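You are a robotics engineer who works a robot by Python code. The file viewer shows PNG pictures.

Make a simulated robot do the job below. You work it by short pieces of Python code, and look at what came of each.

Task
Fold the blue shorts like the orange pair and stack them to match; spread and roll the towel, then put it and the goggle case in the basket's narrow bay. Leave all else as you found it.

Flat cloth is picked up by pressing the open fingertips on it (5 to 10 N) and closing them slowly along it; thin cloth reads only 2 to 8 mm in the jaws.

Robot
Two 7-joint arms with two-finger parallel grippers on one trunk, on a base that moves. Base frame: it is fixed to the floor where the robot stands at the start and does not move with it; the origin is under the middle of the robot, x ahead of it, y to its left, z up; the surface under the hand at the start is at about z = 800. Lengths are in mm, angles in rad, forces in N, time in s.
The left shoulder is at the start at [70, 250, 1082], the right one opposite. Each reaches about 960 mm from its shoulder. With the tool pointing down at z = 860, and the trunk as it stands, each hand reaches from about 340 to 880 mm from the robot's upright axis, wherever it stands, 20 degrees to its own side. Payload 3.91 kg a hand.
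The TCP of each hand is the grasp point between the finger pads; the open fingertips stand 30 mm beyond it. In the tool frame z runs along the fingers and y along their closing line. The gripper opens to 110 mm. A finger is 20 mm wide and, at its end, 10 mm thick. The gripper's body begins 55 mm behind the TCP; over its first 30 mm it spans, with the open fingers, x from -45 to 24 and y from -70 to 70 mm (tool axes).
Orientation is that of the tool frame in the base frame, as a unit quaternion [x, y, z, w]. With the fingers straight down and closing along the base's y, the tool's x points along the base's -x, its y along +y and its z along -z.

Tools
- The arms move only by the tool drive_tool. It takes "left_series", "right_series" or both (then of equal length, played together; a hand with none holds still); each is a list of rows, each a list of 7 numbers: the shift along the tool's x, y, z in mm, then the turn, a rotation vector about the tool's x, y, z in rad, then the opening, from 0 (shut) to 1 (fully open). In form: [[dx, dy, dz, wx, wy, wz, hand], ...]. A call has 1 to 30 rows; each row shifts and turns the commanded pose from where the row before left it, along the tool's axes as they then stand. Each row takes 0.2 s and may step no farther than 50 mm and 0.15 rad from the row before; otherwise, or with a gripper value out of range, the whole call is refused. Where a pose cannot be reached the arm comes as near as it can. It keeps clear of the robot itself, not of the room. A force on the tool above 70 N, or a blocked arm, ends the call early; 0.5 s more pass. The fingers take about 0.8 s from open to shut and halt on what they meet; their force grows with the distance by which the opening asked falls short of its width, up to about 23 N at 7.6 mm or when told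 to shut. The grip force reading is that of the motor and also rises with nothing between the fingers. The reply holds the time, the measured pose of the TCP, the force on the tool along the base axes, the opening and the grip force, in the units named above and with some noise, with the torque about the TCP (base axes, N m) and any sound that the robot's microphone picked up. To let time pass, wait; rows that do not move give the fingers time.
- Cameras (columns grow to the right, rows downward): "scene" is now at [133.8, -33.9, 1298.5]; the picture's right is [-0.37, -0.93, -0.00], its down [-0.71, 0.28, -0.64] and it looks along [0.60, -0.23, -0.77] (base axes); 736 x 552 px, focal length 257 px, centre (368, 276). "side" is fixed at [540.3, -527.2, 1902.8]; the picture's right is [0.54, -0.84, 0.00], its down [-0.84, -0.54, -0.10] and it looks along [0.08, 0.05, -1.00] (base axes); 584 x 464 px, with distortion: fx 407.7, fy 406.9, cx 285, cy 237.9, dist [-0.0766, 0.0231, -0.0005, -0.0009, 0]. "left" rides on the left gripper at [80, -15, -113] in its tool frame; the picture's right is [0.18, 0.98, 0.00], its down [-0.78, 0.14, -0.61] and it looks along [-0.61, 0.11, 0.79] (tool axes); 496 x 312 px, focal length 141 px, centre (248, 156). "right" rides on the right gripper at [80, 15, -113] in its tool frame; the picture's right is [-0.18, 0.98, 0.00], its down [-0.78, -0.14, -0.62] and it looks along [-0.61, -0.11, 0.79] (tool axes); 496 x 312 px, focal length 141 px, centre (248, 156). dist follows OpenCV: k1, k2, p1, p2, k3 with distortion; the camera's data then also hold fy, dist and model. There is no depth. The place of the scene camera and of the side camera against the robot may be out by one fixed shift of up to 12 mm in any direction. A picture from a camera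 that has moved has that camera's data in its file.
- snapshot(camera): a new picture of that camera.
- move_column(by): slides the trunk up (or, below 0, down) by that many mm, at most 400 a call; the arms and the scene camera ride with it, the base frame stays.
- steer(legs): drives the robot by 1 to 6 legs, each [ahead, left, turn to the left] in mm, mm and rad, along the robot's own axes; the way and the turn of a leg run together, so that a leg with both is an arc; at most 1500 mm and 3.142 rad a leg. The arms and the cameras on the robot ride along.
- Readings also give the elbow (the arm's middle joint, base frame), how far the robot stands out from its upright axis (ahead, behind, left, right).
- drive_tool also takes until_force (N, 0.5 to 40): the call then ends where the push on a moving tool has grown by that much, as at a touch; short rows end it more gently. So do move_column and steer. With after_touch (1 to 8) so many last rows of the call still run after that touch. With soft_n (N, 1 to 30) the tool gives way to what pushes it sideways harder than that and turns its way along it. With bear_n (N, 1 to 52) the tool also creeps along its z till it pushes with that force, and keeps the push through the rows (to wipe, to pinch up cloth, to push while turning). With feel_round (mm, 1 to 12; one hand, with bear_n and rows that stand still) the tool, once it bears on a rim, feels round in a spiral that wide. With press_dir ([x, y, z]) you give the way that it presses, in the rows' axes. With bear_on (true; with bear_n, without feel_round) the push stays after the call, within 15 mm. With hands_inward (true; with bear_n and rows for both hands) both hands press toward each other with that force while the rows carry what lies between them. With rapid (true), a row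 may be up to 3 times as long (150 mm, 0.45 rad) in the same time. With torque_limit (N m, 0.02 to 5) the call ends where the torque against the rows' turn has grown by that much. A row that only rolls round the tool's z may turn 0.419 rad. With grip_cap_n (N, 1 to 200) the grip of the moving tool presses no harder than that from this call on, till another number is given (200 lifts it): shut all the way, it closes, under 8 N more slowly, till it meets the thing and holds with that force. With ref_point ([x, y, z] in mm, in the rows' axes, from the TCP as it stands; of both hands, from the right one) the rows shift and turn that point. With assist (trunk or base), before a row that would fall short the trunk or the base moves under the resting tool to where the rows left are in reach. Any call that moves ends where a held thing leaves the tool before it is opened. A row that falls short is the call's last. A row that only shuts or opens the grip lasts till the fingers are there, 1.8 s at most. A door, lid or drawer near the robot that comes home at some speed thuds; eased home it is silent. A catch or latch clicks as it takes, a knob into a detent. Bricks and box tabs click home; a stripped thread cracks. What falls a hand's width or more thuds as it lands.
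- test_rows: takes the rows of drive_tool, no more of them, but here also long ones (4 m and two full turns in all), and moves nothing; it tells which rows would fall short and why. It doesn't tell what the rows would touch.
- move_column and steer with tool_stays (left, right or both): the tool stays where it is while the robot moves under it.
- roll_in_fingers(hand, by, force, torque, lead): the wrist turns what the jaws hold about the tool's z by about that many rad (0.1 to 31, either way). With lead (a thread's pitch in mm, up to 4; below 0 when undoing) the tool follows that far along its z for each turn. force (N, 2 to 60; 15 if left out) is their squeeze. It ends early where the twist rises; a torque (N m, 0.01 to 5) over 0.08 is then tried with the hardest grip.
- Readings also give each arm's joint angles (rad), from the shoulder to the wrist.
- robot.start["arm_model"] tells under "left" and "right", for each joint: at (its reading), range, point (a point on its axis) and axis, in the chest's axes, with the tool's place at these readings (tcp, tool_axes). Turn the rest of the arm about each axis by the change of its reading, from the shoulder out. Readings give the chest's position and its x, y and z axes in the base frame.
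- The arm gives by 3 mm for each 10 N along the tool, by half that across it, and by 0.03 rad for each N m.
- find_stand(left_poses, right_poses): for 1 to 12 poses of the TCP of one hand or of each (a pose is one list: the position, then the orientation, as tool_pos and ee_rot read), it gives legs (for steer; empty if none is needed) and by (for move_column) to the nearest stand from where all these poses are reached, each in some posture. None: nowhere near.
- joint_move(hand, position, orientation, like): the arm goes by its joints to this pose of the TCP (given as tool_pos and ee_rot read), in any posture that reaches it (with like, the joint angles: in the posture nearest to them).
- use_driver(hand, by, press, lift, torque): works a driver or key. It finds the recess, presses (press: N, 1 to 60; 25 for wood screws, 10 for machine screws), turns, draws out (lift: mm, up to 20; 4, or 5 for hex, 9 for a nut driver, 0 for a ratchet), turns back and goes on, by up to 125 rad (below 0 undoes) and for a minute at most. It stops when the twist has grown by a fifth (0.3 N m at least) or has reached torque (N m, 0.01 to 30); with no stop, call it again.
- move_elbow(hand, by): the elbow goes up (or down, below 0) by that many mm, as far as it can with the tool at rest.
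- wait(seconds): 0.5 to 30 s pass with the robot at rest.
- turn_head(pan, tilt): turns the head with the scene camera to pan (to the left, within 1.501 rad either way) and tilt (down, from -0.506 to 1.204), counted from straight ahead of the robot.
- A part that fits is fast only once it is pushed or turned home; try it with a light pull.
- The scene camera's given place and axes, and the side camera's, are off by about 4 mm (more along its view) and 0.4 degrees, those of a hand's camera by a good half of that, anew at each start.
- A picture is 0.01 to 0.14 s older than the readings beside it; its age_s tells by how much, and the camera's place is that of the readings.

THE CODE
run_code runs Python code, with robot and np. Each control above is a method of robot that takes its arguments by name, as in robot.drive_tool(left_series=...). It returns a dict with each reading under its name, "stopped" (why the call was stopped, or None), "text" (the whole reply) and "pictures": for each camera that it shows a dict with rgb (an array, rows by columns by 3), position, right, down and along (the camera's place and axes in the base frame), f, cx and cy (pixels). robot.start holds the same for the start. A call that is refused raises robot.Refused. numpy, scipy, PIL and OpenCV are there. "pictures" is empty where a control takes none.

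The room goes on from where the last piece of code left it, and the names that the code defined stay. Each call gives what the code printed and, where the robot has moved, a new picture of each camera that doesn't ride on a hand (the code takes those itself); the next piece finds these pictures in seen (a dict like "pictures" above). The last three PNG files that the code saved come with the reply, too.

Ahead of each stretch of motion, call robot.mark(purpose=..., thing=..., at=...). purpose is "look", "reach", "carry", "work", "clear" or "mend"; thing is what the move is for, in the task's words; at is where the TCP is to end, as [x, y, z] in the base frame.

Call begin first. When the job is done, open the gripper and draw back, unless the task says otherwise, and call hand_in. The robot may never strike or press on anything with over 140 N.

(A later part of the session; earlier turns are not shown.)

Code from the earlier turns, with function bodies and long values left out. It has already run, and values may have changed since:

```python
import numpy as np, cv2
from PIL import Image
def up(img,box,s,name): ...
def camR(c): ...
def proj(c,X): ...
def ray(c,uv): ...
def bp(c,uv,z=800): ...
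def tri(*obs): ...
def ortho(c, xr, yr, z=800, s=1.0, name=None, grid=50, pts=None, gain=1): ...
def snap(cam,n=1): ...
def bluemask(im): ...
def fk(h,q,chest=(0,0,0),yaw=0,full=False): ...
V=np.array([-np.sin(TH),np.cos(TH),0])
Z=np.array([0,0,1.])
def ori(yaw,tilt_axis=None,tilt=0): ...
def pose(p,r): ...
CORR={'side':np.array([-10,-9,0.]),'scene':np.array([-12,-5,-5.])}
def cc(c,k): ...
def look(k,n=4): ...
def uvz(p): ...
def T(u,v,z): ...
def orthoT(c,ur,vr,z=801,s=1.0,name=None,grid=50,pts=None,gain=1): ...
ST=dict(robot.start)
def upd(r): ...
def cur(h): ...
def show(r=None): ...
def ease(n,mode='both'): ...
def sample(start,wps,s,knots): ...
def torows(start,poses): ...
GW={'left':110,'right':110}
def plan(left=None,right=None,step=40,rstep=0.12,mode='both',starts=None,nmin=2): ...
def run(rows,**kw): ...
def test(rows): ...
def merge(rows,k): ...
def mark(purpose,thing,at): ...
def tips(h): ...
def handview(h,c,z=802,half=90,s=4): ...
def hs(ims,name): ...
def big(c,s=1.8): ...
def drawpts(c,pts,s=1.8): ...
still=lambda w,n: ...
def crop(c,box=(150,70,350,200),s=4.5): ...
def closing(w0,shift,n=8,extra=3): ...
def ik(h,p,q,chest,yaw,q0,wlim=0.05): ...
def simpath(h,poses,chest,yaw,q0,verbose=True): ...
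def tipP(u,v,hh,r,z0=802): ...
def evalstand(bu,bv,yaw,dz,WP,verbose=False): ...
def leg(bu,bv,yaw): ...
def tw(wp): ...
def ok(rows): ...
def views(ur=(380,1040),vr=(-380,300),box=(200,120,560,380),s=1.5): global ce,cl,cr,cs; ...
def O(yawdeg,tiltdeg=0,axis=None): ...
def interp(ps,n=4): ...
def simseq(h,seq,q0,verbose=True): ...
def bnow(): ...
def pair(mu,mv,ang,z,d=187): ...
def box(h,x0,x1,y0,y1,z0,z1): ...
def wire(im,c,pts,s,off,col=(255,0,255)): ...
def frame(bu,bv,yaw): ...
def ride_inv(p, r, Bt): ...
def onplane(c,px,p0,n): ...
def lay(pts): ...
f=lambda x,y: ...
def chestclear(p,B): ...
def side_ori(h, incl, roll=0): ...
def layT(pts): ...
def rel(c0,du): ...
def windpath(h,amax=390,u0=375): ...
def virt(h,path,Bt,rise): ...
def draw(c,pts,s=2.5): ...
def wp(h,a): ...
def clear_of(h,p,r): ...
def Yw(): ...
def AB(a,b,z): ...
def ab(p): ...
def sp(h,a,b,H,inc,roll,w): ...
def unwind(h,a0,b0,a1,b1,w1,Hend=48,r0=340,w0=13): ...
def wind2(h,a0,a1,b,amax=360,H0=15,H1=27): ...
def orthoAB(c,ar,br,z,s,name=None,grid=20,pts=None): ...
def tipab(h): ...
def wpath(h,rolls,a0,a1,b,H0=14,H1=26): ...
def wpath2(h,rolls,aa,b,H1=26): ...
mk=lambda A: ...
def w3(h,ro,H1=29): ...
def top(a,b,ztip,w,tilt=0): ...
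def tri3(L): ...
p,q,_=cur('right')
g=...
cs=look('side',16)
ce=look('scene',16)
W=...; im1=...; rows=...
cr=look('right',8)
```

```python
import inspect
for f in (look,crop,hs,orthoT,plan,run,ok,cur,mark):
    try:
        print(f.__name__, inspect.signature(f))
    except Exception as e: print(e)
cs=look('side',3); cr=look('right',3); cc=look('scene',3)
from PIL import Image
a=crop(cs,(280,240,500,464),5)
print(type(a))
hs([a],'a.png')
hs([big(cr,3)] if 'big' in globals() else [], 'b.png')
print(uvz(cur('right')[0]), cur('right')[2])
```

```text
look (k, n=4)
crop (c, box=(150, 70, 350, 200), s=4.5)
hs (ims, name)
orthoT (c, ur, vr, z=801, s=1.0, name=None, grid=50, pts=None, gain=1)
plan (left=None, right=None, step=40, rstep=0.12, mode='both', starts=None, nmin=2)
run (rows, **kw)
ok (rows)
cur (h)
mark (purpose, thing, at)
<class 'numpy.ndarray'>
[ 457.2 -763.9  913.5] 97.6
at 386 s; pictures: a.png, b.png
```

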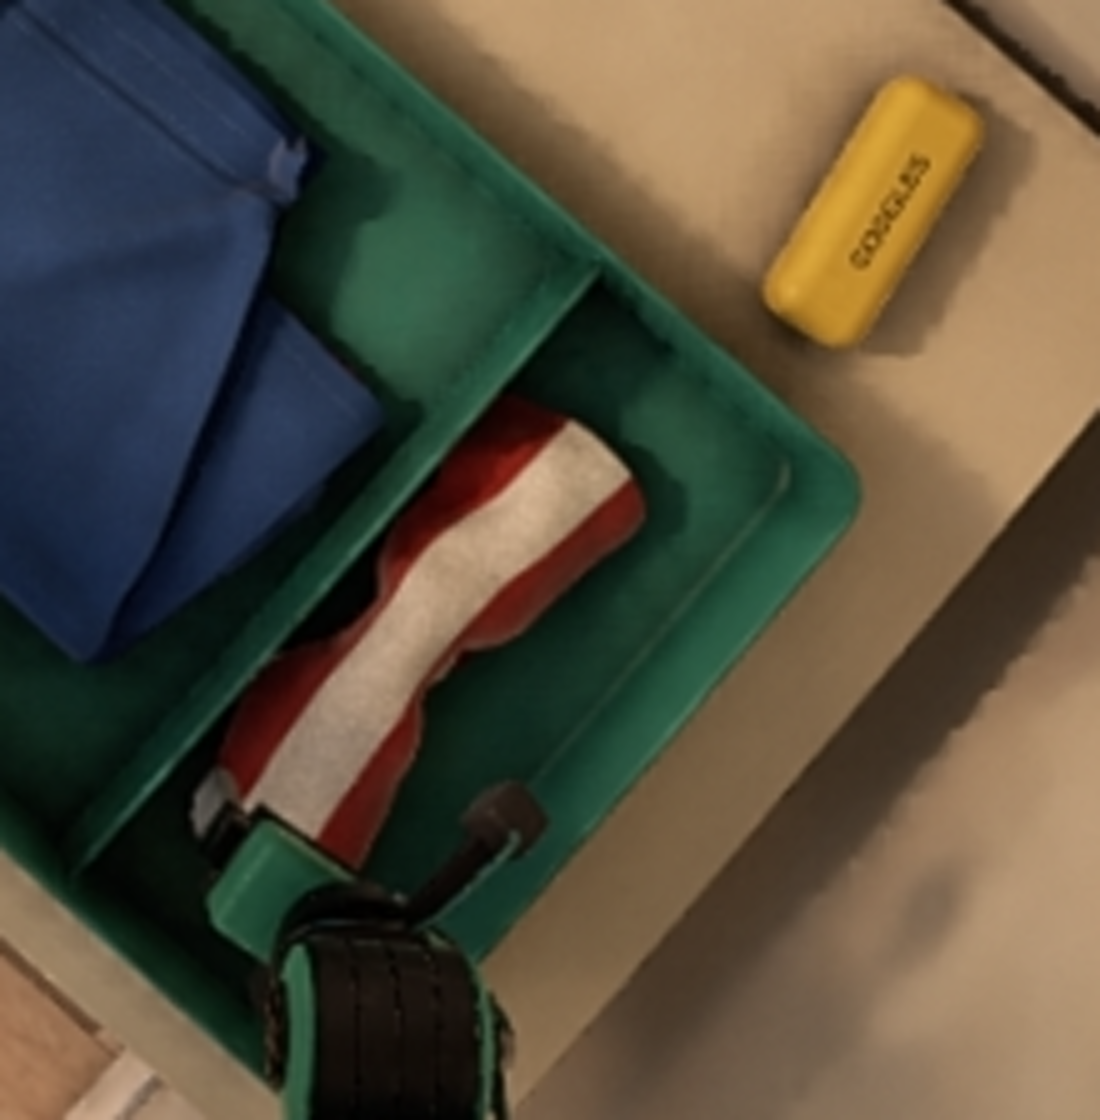

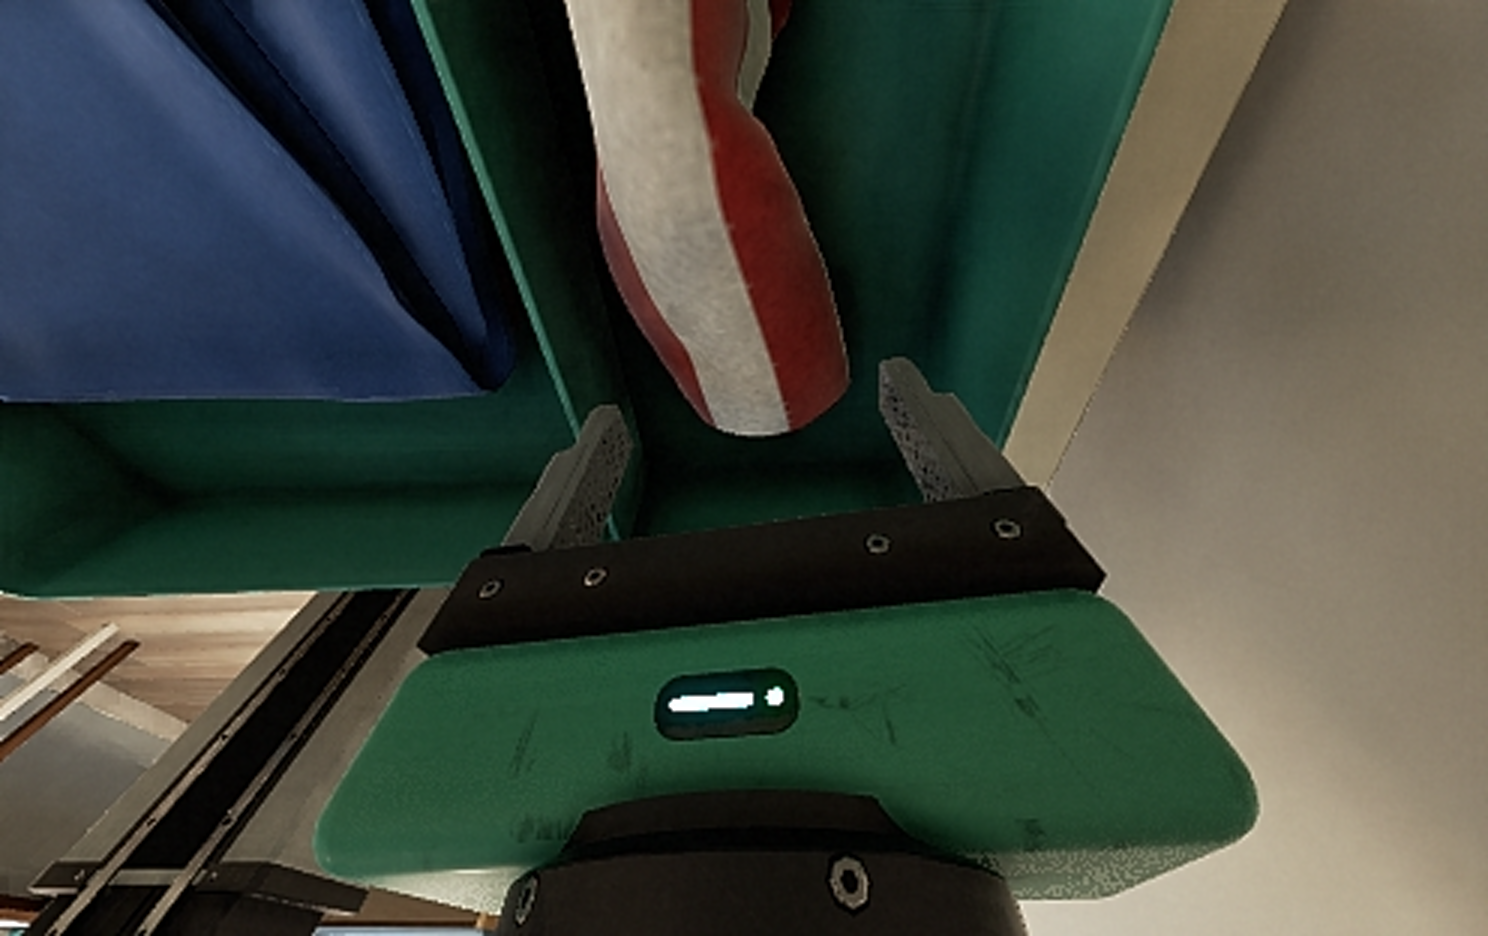

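```python
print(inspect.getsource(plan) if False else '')
mark('reach','towel',T(460,-768,846))
rows=plan(right=[(T(460,-768,885),O(189),102),(T(460,-768,846),O(189),102)],step=20)
print(ok(rows))
r=run(rows,until_force=6)
show(r)
cr=look('right',3); cs=look('side',3)
hs([big(cr,3)],'b.png'); hs([crop(cs,(280,240,500,464),5)],'a.png')
print(uvz(cur('right')[0]), cur('right')[2])
```

```text
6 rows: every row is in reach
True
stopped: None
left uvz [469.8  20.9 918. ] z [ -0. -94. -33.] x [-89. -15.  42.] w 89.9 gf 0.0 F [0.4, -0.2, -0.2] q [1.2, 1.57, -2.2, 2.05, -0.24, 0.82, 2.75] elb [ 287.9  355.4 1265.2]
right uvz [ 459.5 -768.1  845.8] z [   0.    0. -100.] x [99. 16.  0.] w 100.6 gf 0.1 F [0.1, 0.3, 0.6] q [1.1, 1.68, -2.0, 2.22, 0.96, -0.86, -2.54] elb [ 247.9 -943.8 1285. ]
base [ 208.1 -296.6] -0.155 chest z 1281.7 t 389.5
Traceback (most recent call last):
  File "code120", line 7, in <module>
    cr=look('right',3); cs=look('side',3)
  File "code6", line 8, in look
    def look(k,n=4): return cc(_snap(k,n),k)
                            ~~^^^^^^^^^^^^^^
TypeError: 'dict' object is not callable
at 390 s; pictures: scene, side
```

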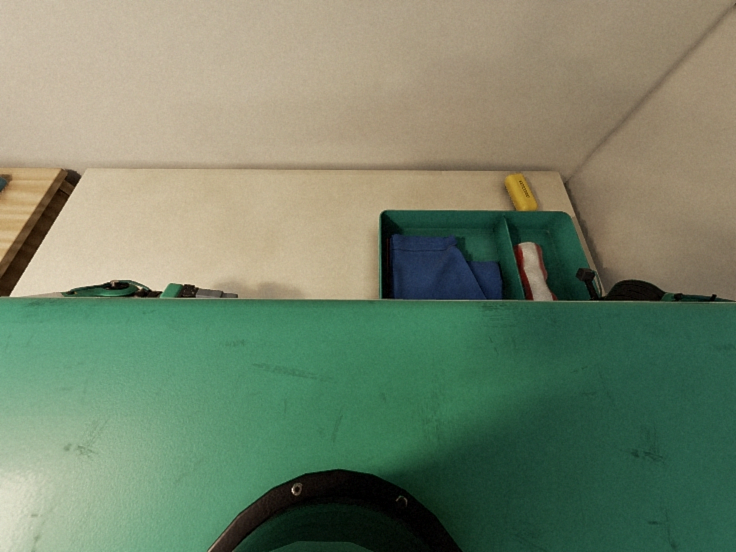

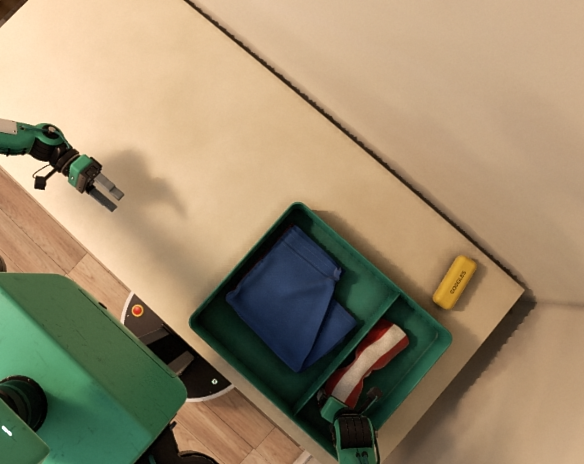

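```python
import linecache
def cc(c,k):
    c=dict(c)
    if k in CORR: c['position']=np.array(c['position'],float)+CORR[k]
    return c
print(CORR)
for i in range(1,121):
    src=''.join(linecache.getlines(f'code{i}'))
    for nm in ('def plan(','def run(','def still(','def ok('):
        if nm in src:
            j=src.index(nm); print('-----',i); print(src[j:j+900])
cr=look('right',3); cs=look('side',3)
hs([big(cr,3)],'b.png'); hs([crop(cs,(280,240,500,464),5)],'a.png')
```

```text
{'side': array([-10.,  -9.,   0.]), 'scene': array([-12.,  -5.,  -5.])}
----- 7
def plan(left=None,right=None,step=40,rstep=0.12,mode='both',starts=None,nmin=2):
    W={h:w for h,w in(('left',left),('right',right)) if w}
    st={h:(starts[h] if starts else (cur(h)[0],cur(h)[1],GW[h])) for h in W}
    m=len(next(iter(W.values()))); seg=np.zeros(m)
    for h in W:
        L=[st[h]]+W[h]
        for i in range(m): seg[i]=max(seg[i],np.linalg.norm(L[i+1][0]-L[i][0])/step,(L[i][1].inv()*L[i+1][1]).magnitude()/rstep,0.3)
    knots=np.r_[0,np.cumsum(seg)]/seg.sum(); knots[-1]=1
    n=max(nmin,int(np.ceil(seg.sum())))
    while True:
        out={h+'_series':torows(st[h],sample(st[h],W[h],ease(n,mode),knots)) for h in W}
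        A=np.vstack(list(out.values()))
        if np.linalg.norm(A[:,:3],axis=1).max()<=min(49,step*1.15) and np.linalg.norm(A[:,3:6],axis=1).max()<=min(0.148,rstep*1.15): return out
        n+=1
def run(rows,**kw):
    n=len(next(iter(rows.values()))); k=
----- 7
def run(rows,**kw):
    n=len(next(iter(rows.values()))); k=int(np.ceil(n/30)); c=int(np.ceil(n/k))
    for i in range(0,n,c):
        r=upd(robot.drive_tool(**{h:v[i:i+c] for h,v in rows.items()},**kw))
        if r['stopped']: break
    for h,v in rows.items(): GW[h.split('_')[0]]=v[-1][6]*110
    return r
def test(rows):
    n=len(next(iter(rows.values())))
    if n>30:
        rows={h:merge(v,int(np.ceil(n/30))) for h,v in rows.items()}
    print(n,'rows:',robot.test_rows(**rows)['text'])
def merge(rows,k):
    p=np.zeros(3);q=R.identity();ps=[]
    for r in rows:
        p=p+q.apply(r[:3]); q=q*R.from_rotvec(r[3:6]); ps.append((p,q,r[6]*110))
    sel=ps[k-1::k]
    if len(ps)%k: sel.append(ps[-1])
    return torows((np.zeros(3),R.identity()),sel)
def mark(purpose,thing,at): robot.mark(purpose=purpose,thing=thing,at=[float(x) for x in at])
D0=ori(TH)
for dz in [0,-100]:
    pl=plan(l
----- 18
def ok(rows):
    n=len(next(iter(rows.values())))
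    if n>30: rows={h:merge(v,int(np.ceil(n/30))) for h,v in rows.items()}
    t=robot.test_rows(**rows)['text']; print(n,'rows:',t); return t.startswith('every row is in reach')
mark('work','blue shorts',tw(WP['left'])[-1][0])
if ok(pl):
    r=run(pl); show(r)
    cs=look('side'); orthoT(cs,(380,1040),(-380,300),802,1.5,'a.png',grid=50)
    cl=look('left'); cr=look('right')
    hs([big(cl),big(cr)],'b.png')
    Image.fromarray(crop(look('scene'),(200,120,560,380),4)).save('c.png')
at 390 s; pictures: b.png, a.png
```

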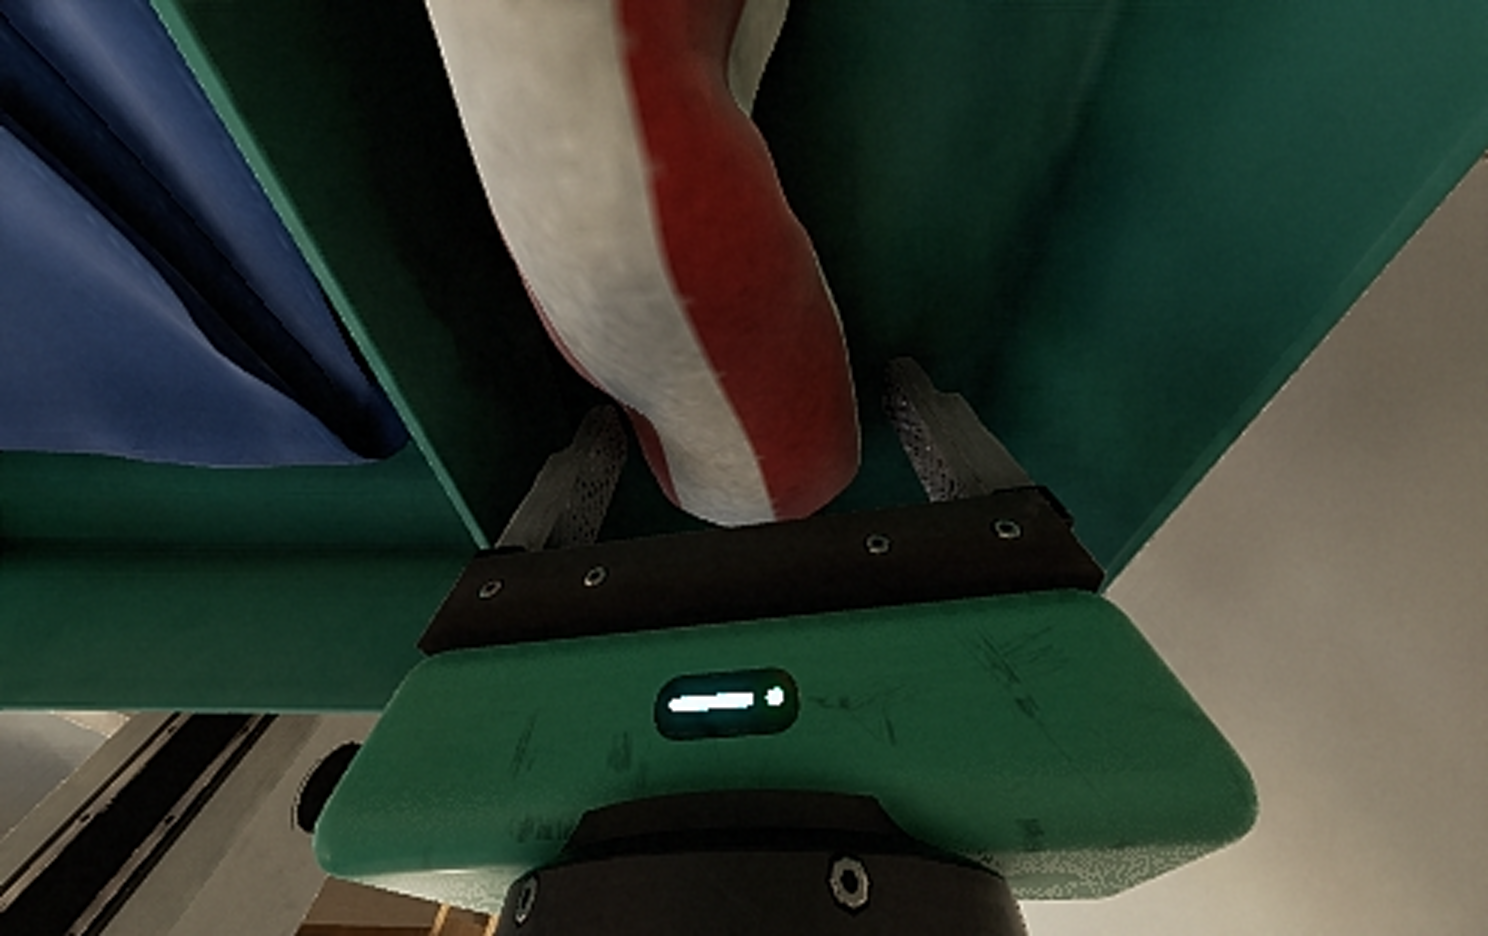

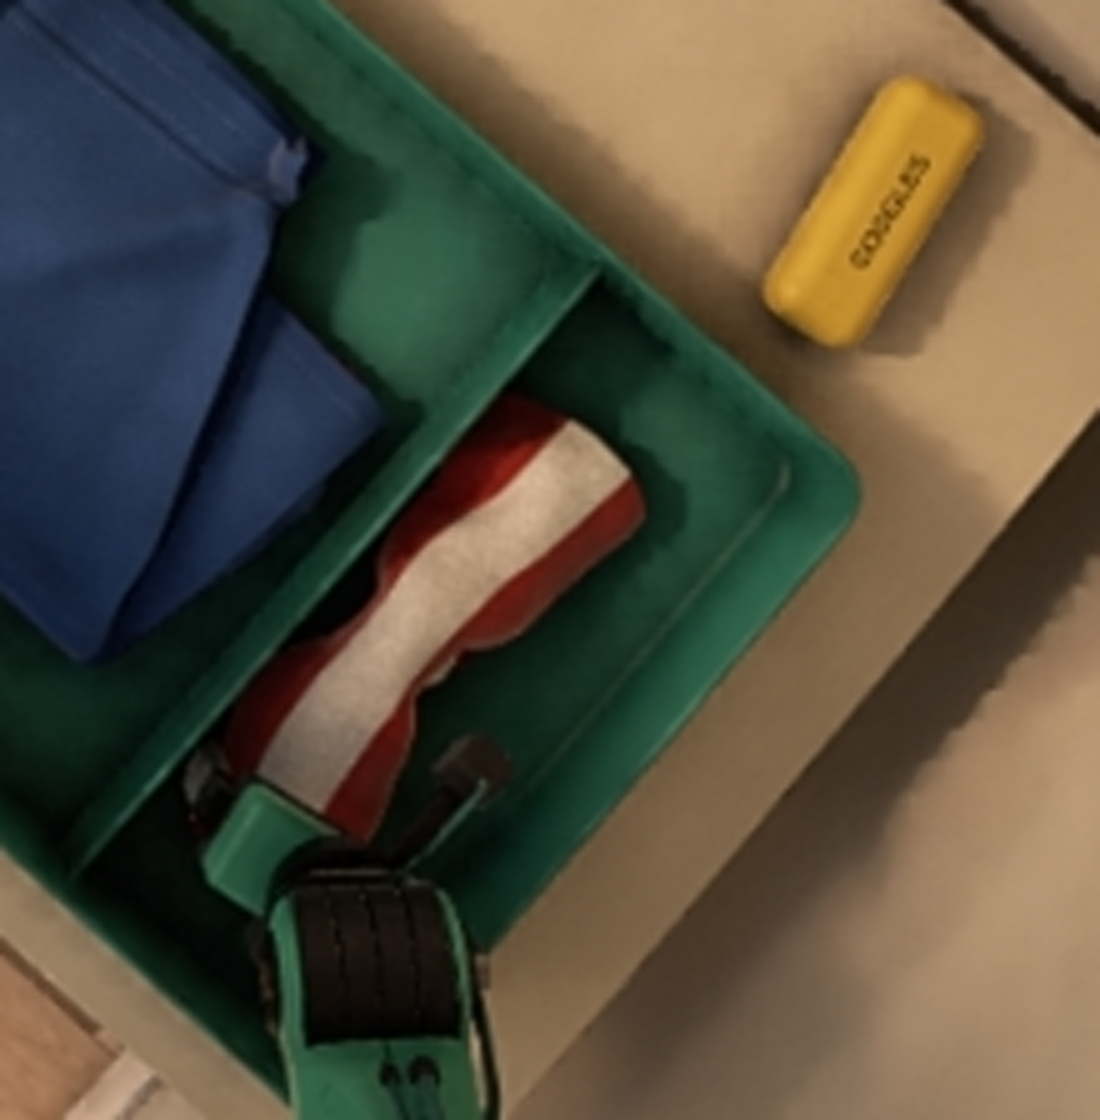

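```python
print(still(0,2))
mark('work','towel',T(460,-768,846))
r=run({'right_series':[[0,0,0,0,0,0,0.0]]*2},grip_cap_n=10)
show(r)
cr=look('right',3); cs=look('side',3)
hs([big(cr,3)],'b.png'); hs([crop(cs,(280,240,500,464),5)],'a.png')
```

```text
[[0, 0, 0, 0, 0, 0, 0.0], [0, 0, 0, 0, 0, 0, 0.0]]
stopped: None
left uvz [469.8  20.9 917.9] z [ -0. -94. -33.] x [-89. -15.  42.] w 89.9 gf 0.0 F [0.5, -0.2, -0.4] q [1.2, 1.57, -2.2, 2.05, -0.24, 0.82, 2.75] elb [ 287.9  355.4 1265.2]
right uvz [ 459.6 -767.6  846. ] z [  -0.   -0. -100.] x [99. 16. -0.] w 27.8 gf 8.0 F [-0.7, 0.2, 1.5] q [1.1, 1.68, -1.99, 2.22, 0.96, -0.86, -2.54] elb [ 247.9 -945.  1284.9]
base [ 208.1 -296.6] -0.155 chest z 1281.6 t 394.4
at 394 s; pictures: scene, side, b.png, a.png
```

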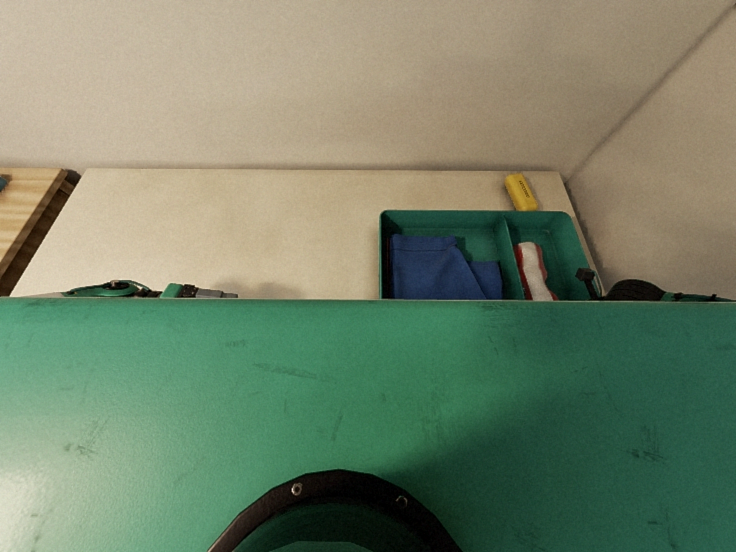

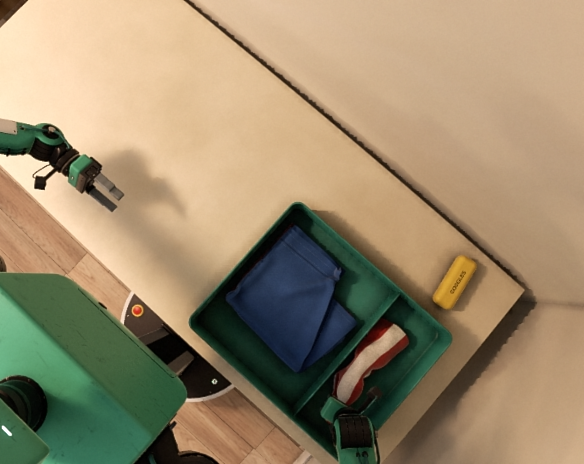

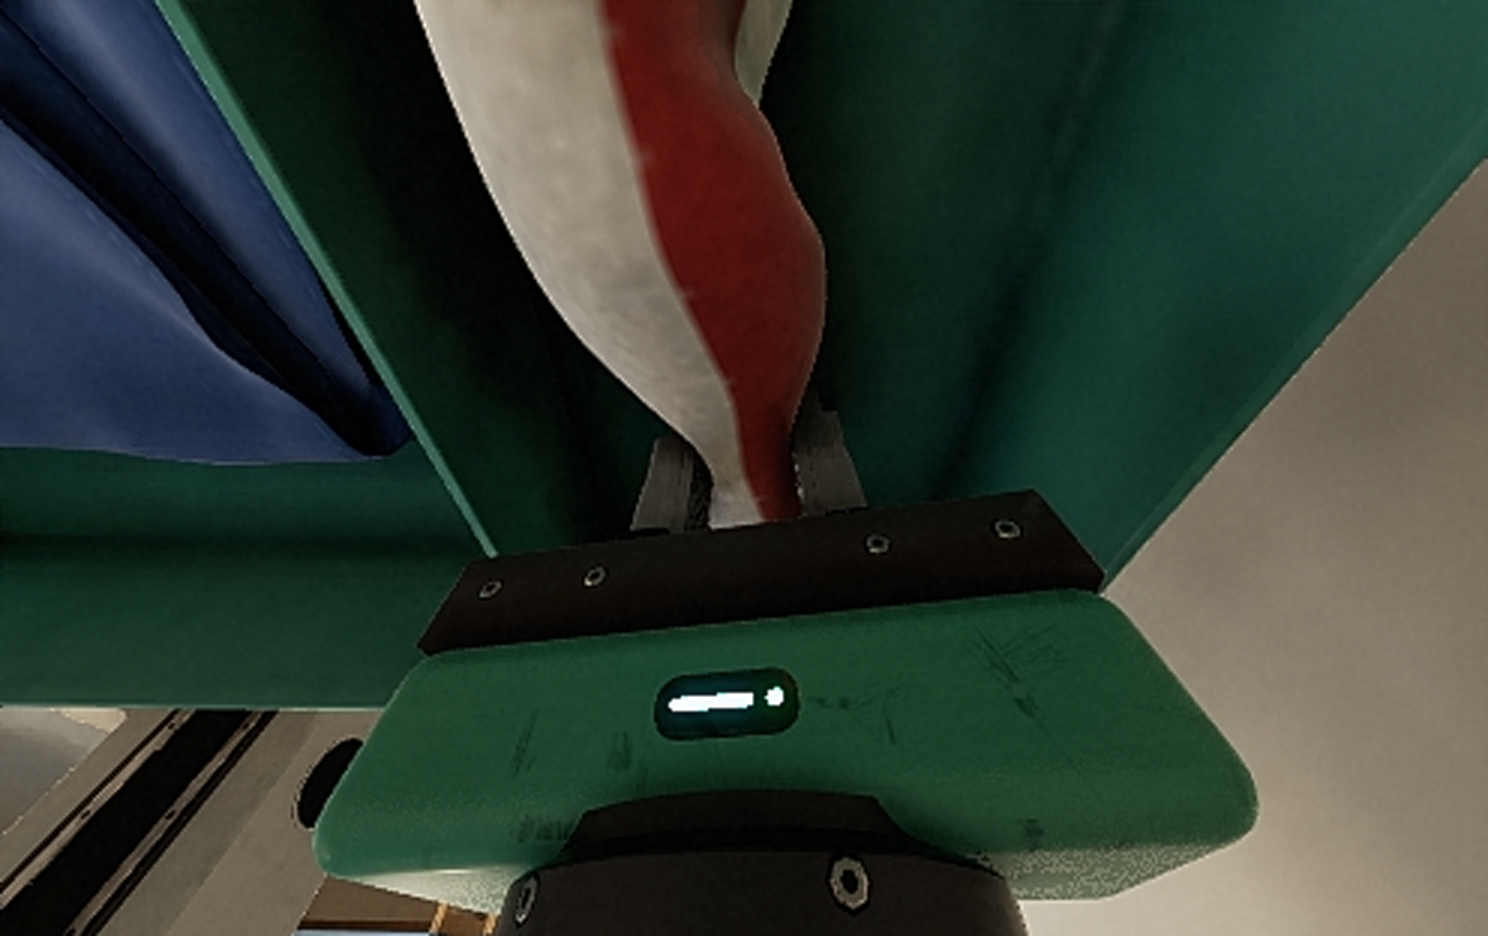

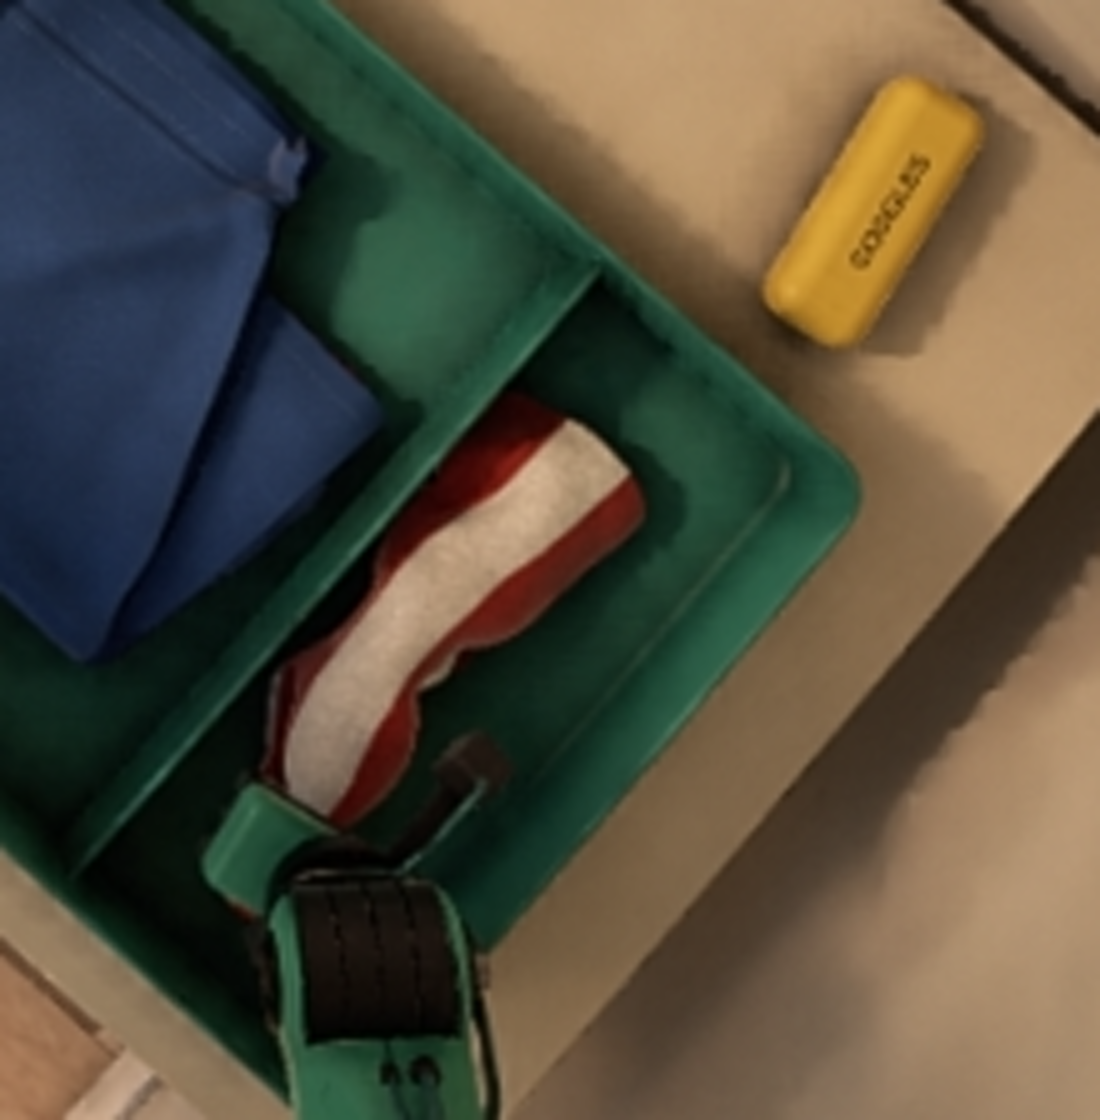

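```python
mark('work','towel',T(455,-780,930))
rows=plan(right=[(T(458,-772,885),O(187,10),0),(T(455,-780,930),O(186,20),0)],step=18,rstep=0.07)
if ok(rows):
    r=run(rows); show(r)
cr=look('right',3); cs=look('side',3)
hs([big(cr,3)],'b.png'); hs([crop(cs,(280,240,500,464),5)],'a.png')
```

```text
7 rows: every row is in reach
stopped: None
left uvz [469.8  20.8 918. ] z [ -0. -94. -33.] x [-89. -15.  42.] w 89.9 gf 0.2 F [0.6, -0.2, -0.4] q [1.2, 1.57, -2.2, 2.06, -0.25, 0.82, 2.75] elb [ 287.1  355.2 1264.9]
right uvz [ 454.7 -780.9  930.4] z [-34.   0. -94.] x [ 93.  11. -34.] w 26.6 gf 8.8 F [-0.4, 0.8, 0.0] q [1.25, 1.71, -1.84, 2.22, 1.42, -1.38, -2.74] elb [ 235.6 -943.8 1288.1]
base [ 208.1 -296.6] -0.155 chest z 1281.3 t 396.4
at 396 s; pictures: scene, side, b.png, a.png
```

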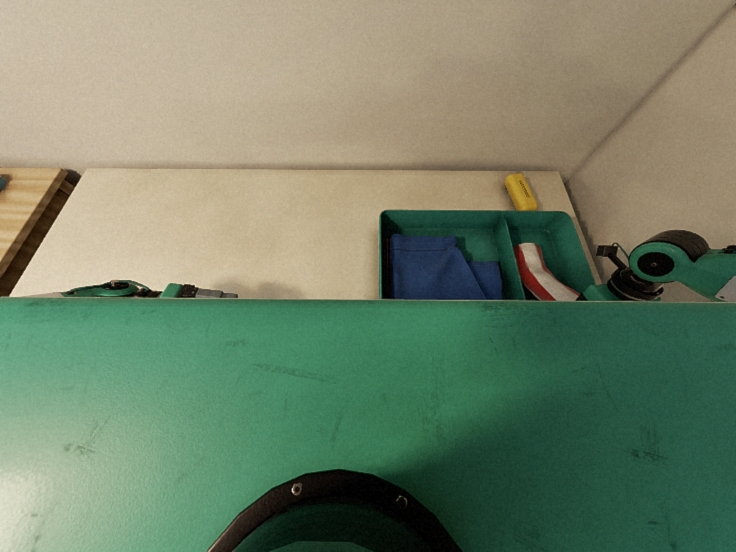

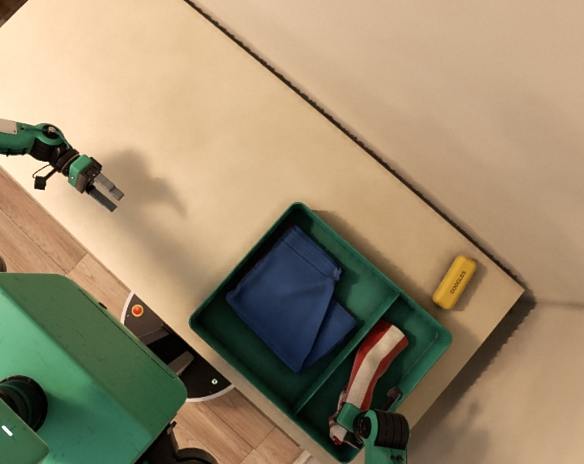

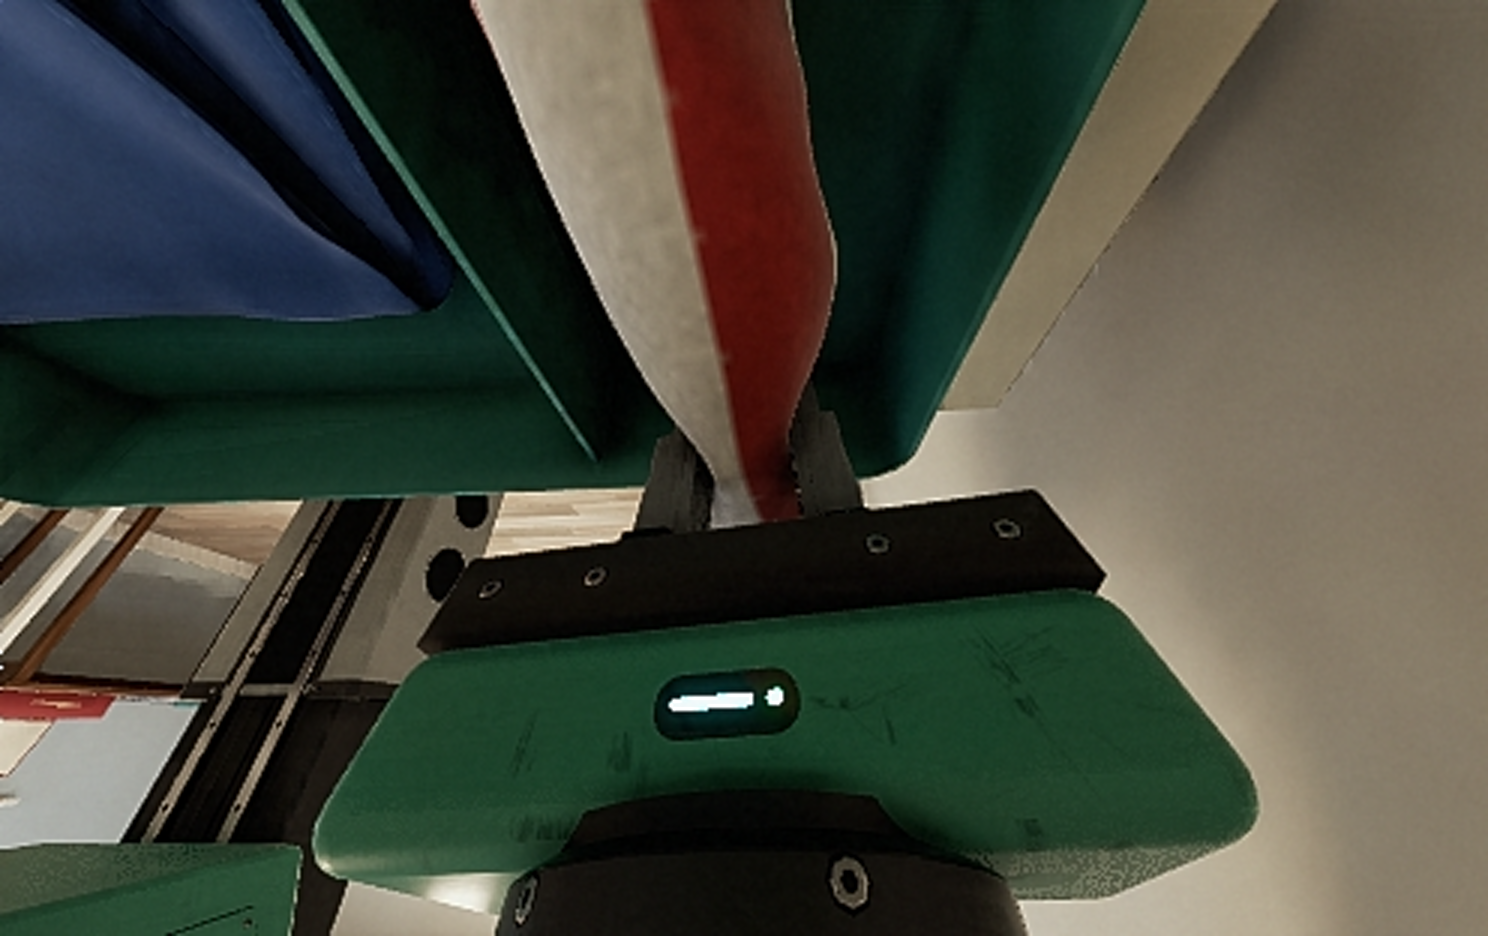

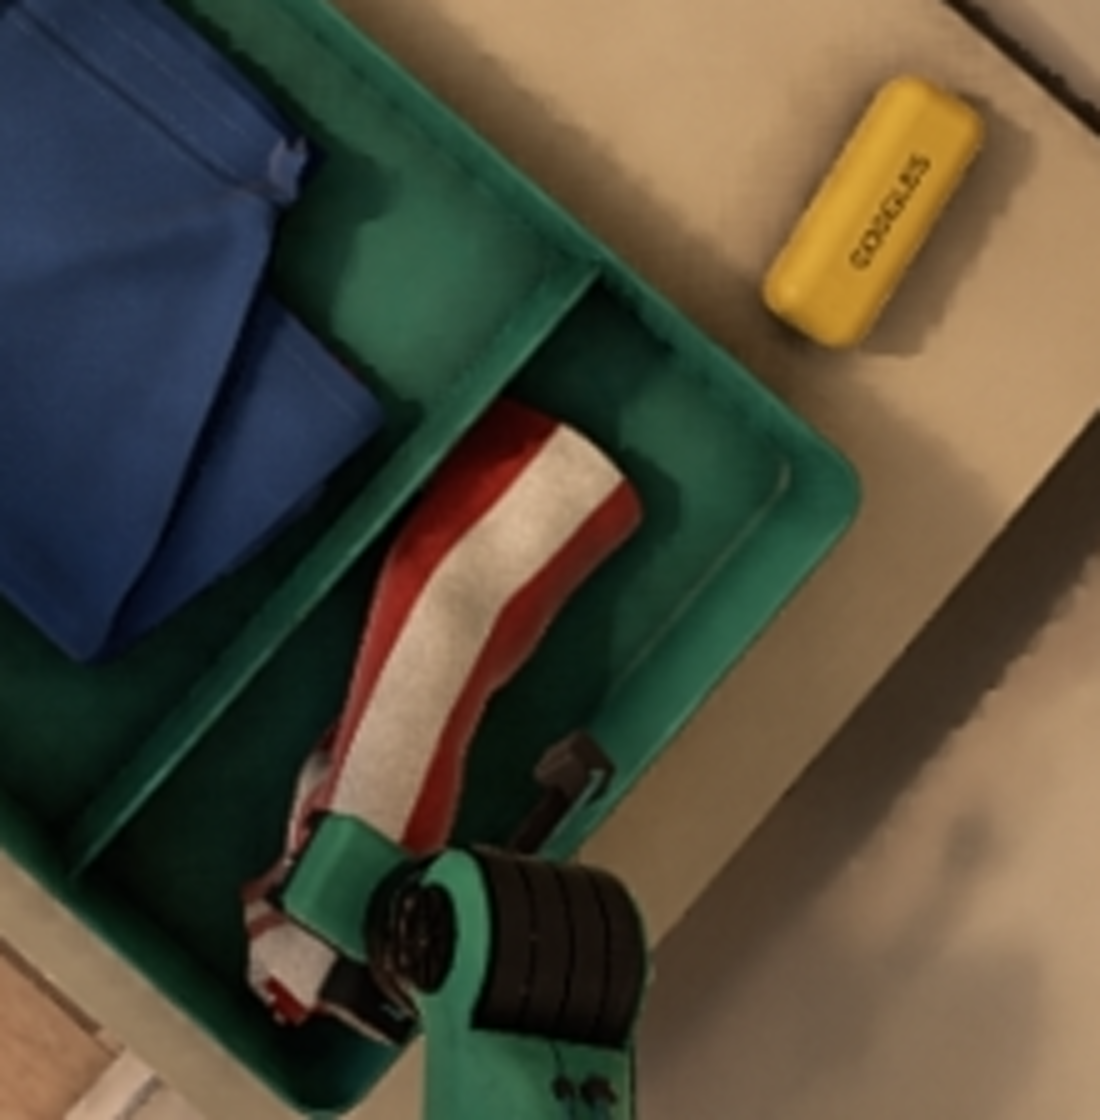

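```python
csn=look('scene',4); cs=look('side',4)
hs([crop(csn,(490,200,620,305),9)],'b.png')
orthoT(cs,(340,800),(-900,-640),900,2.4,'a.png',grid=50,gain=1.6)
orthoT(cs,(340,800),(-900,-640),830,2.4,'c.png',grid=50,gain=1.6)
```

```text
at 396 s; pictures: b.png, a.png, c.png
```

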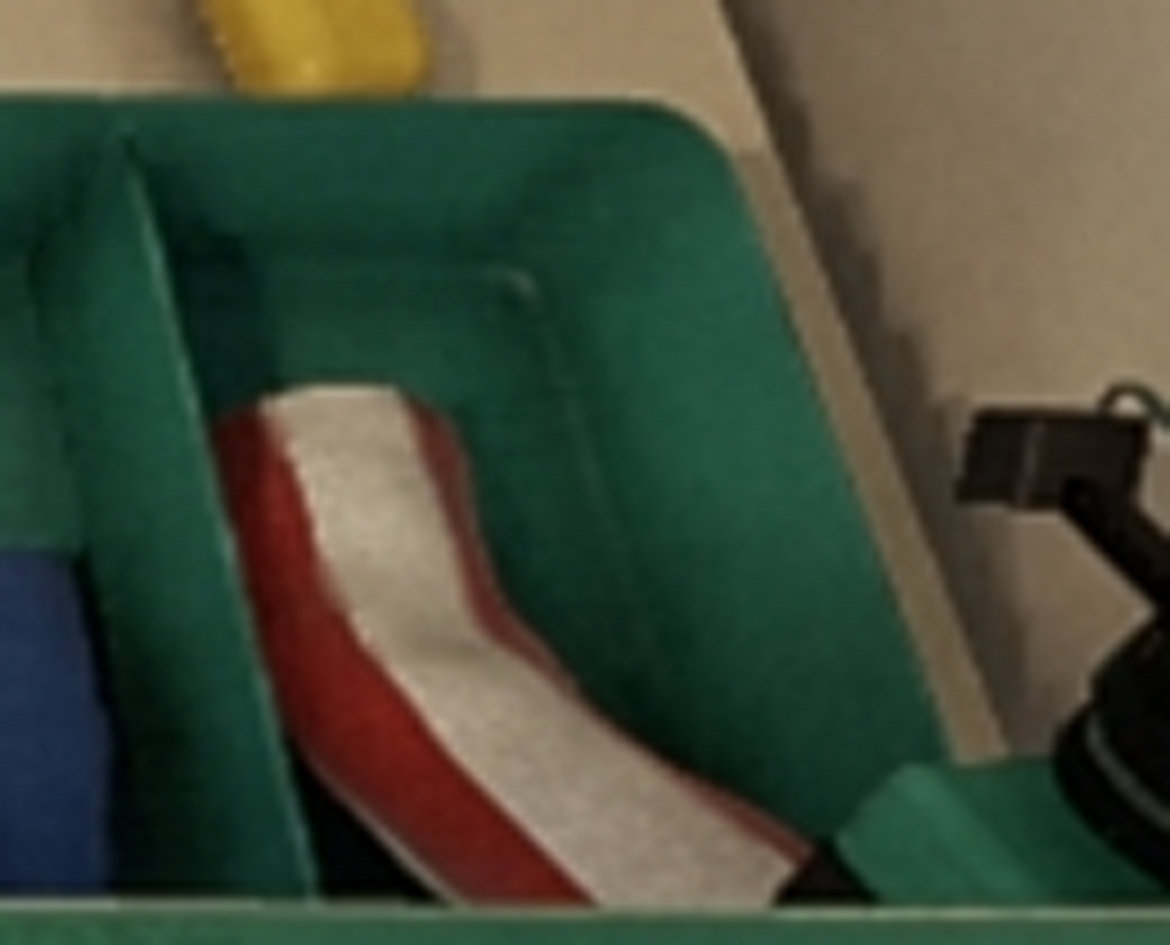

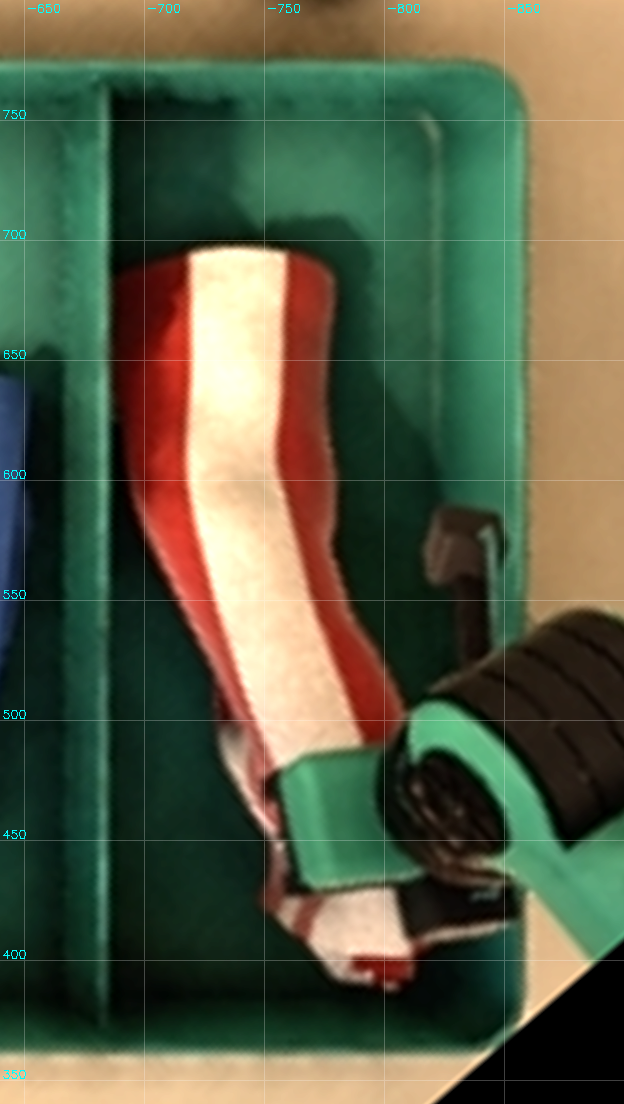

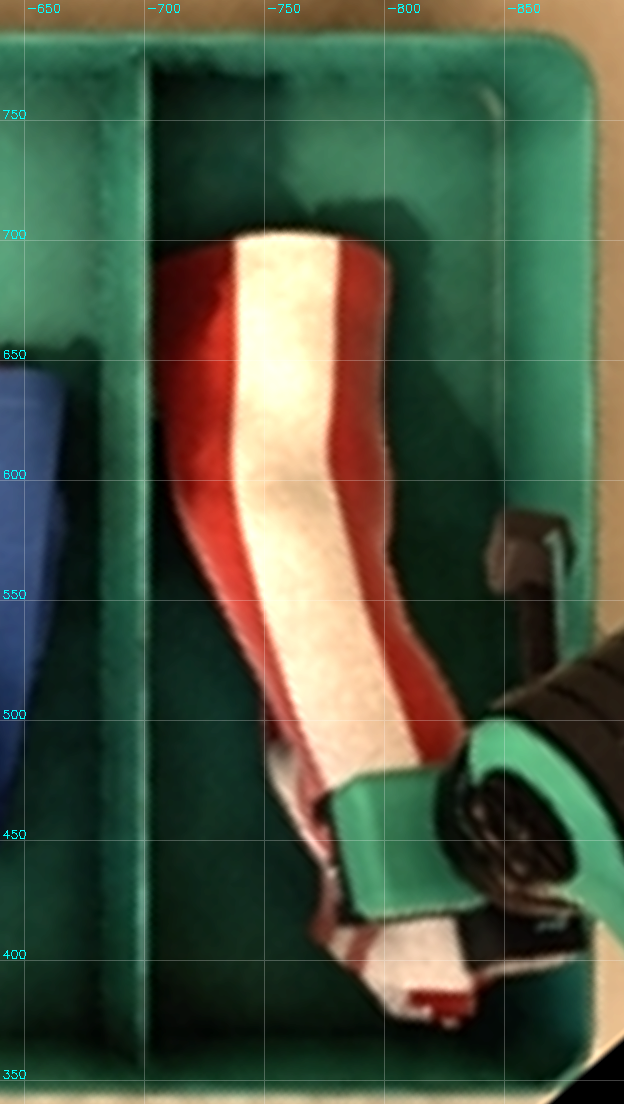

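```python
mark('carry','towel',T(437,-744,853))
rows=plan(right=[(T(446,-776,888),O(185,11),0),(T(439,-758,861),O(182,3),0),(T(437,-744,853),O(180,0),0)],step=14,rstep=0.06)
if ok(rows):
    r=run(rows); show(r)
cr=look('right',3); cs=look('side',3)
hs([big(cr,3)],'b.png'); orthoT(cs,(340,800),(-900,-640),835,2.4,'a.png',grid=50,gain=1.6)
```

```text
9 rows: every row is in reach
stopped: None
left uvz [469.9  20.9 917.9] z [ -0. -94. -33.] x [-89. -15.  42.] w 89.9 gf 0.1 F [0.5, -0.1, -0.6] q [1.2, 1.57, -2.2, 2.06, -0.25, 0.82, 2.75] elb [ 287.1  355.2 1264.9]
right uvz [ 437.3 -743.5  852.9] z [  -0.   -1. -100.] x [100.  -0.  -0.] w 26.6 gf 8.6 F [0.1, -0.2, 0.9] q [1.1, 1.69, -2.04, 2.31, 0.87, -0.89, -2.28] elb [ 242.7 -943.7 1287. ]
base [ 208.1 -296.6] -0.155 chest z 1281.3 t 398.6
at 399 s; pictures: scene, side, b.png, a.png
```

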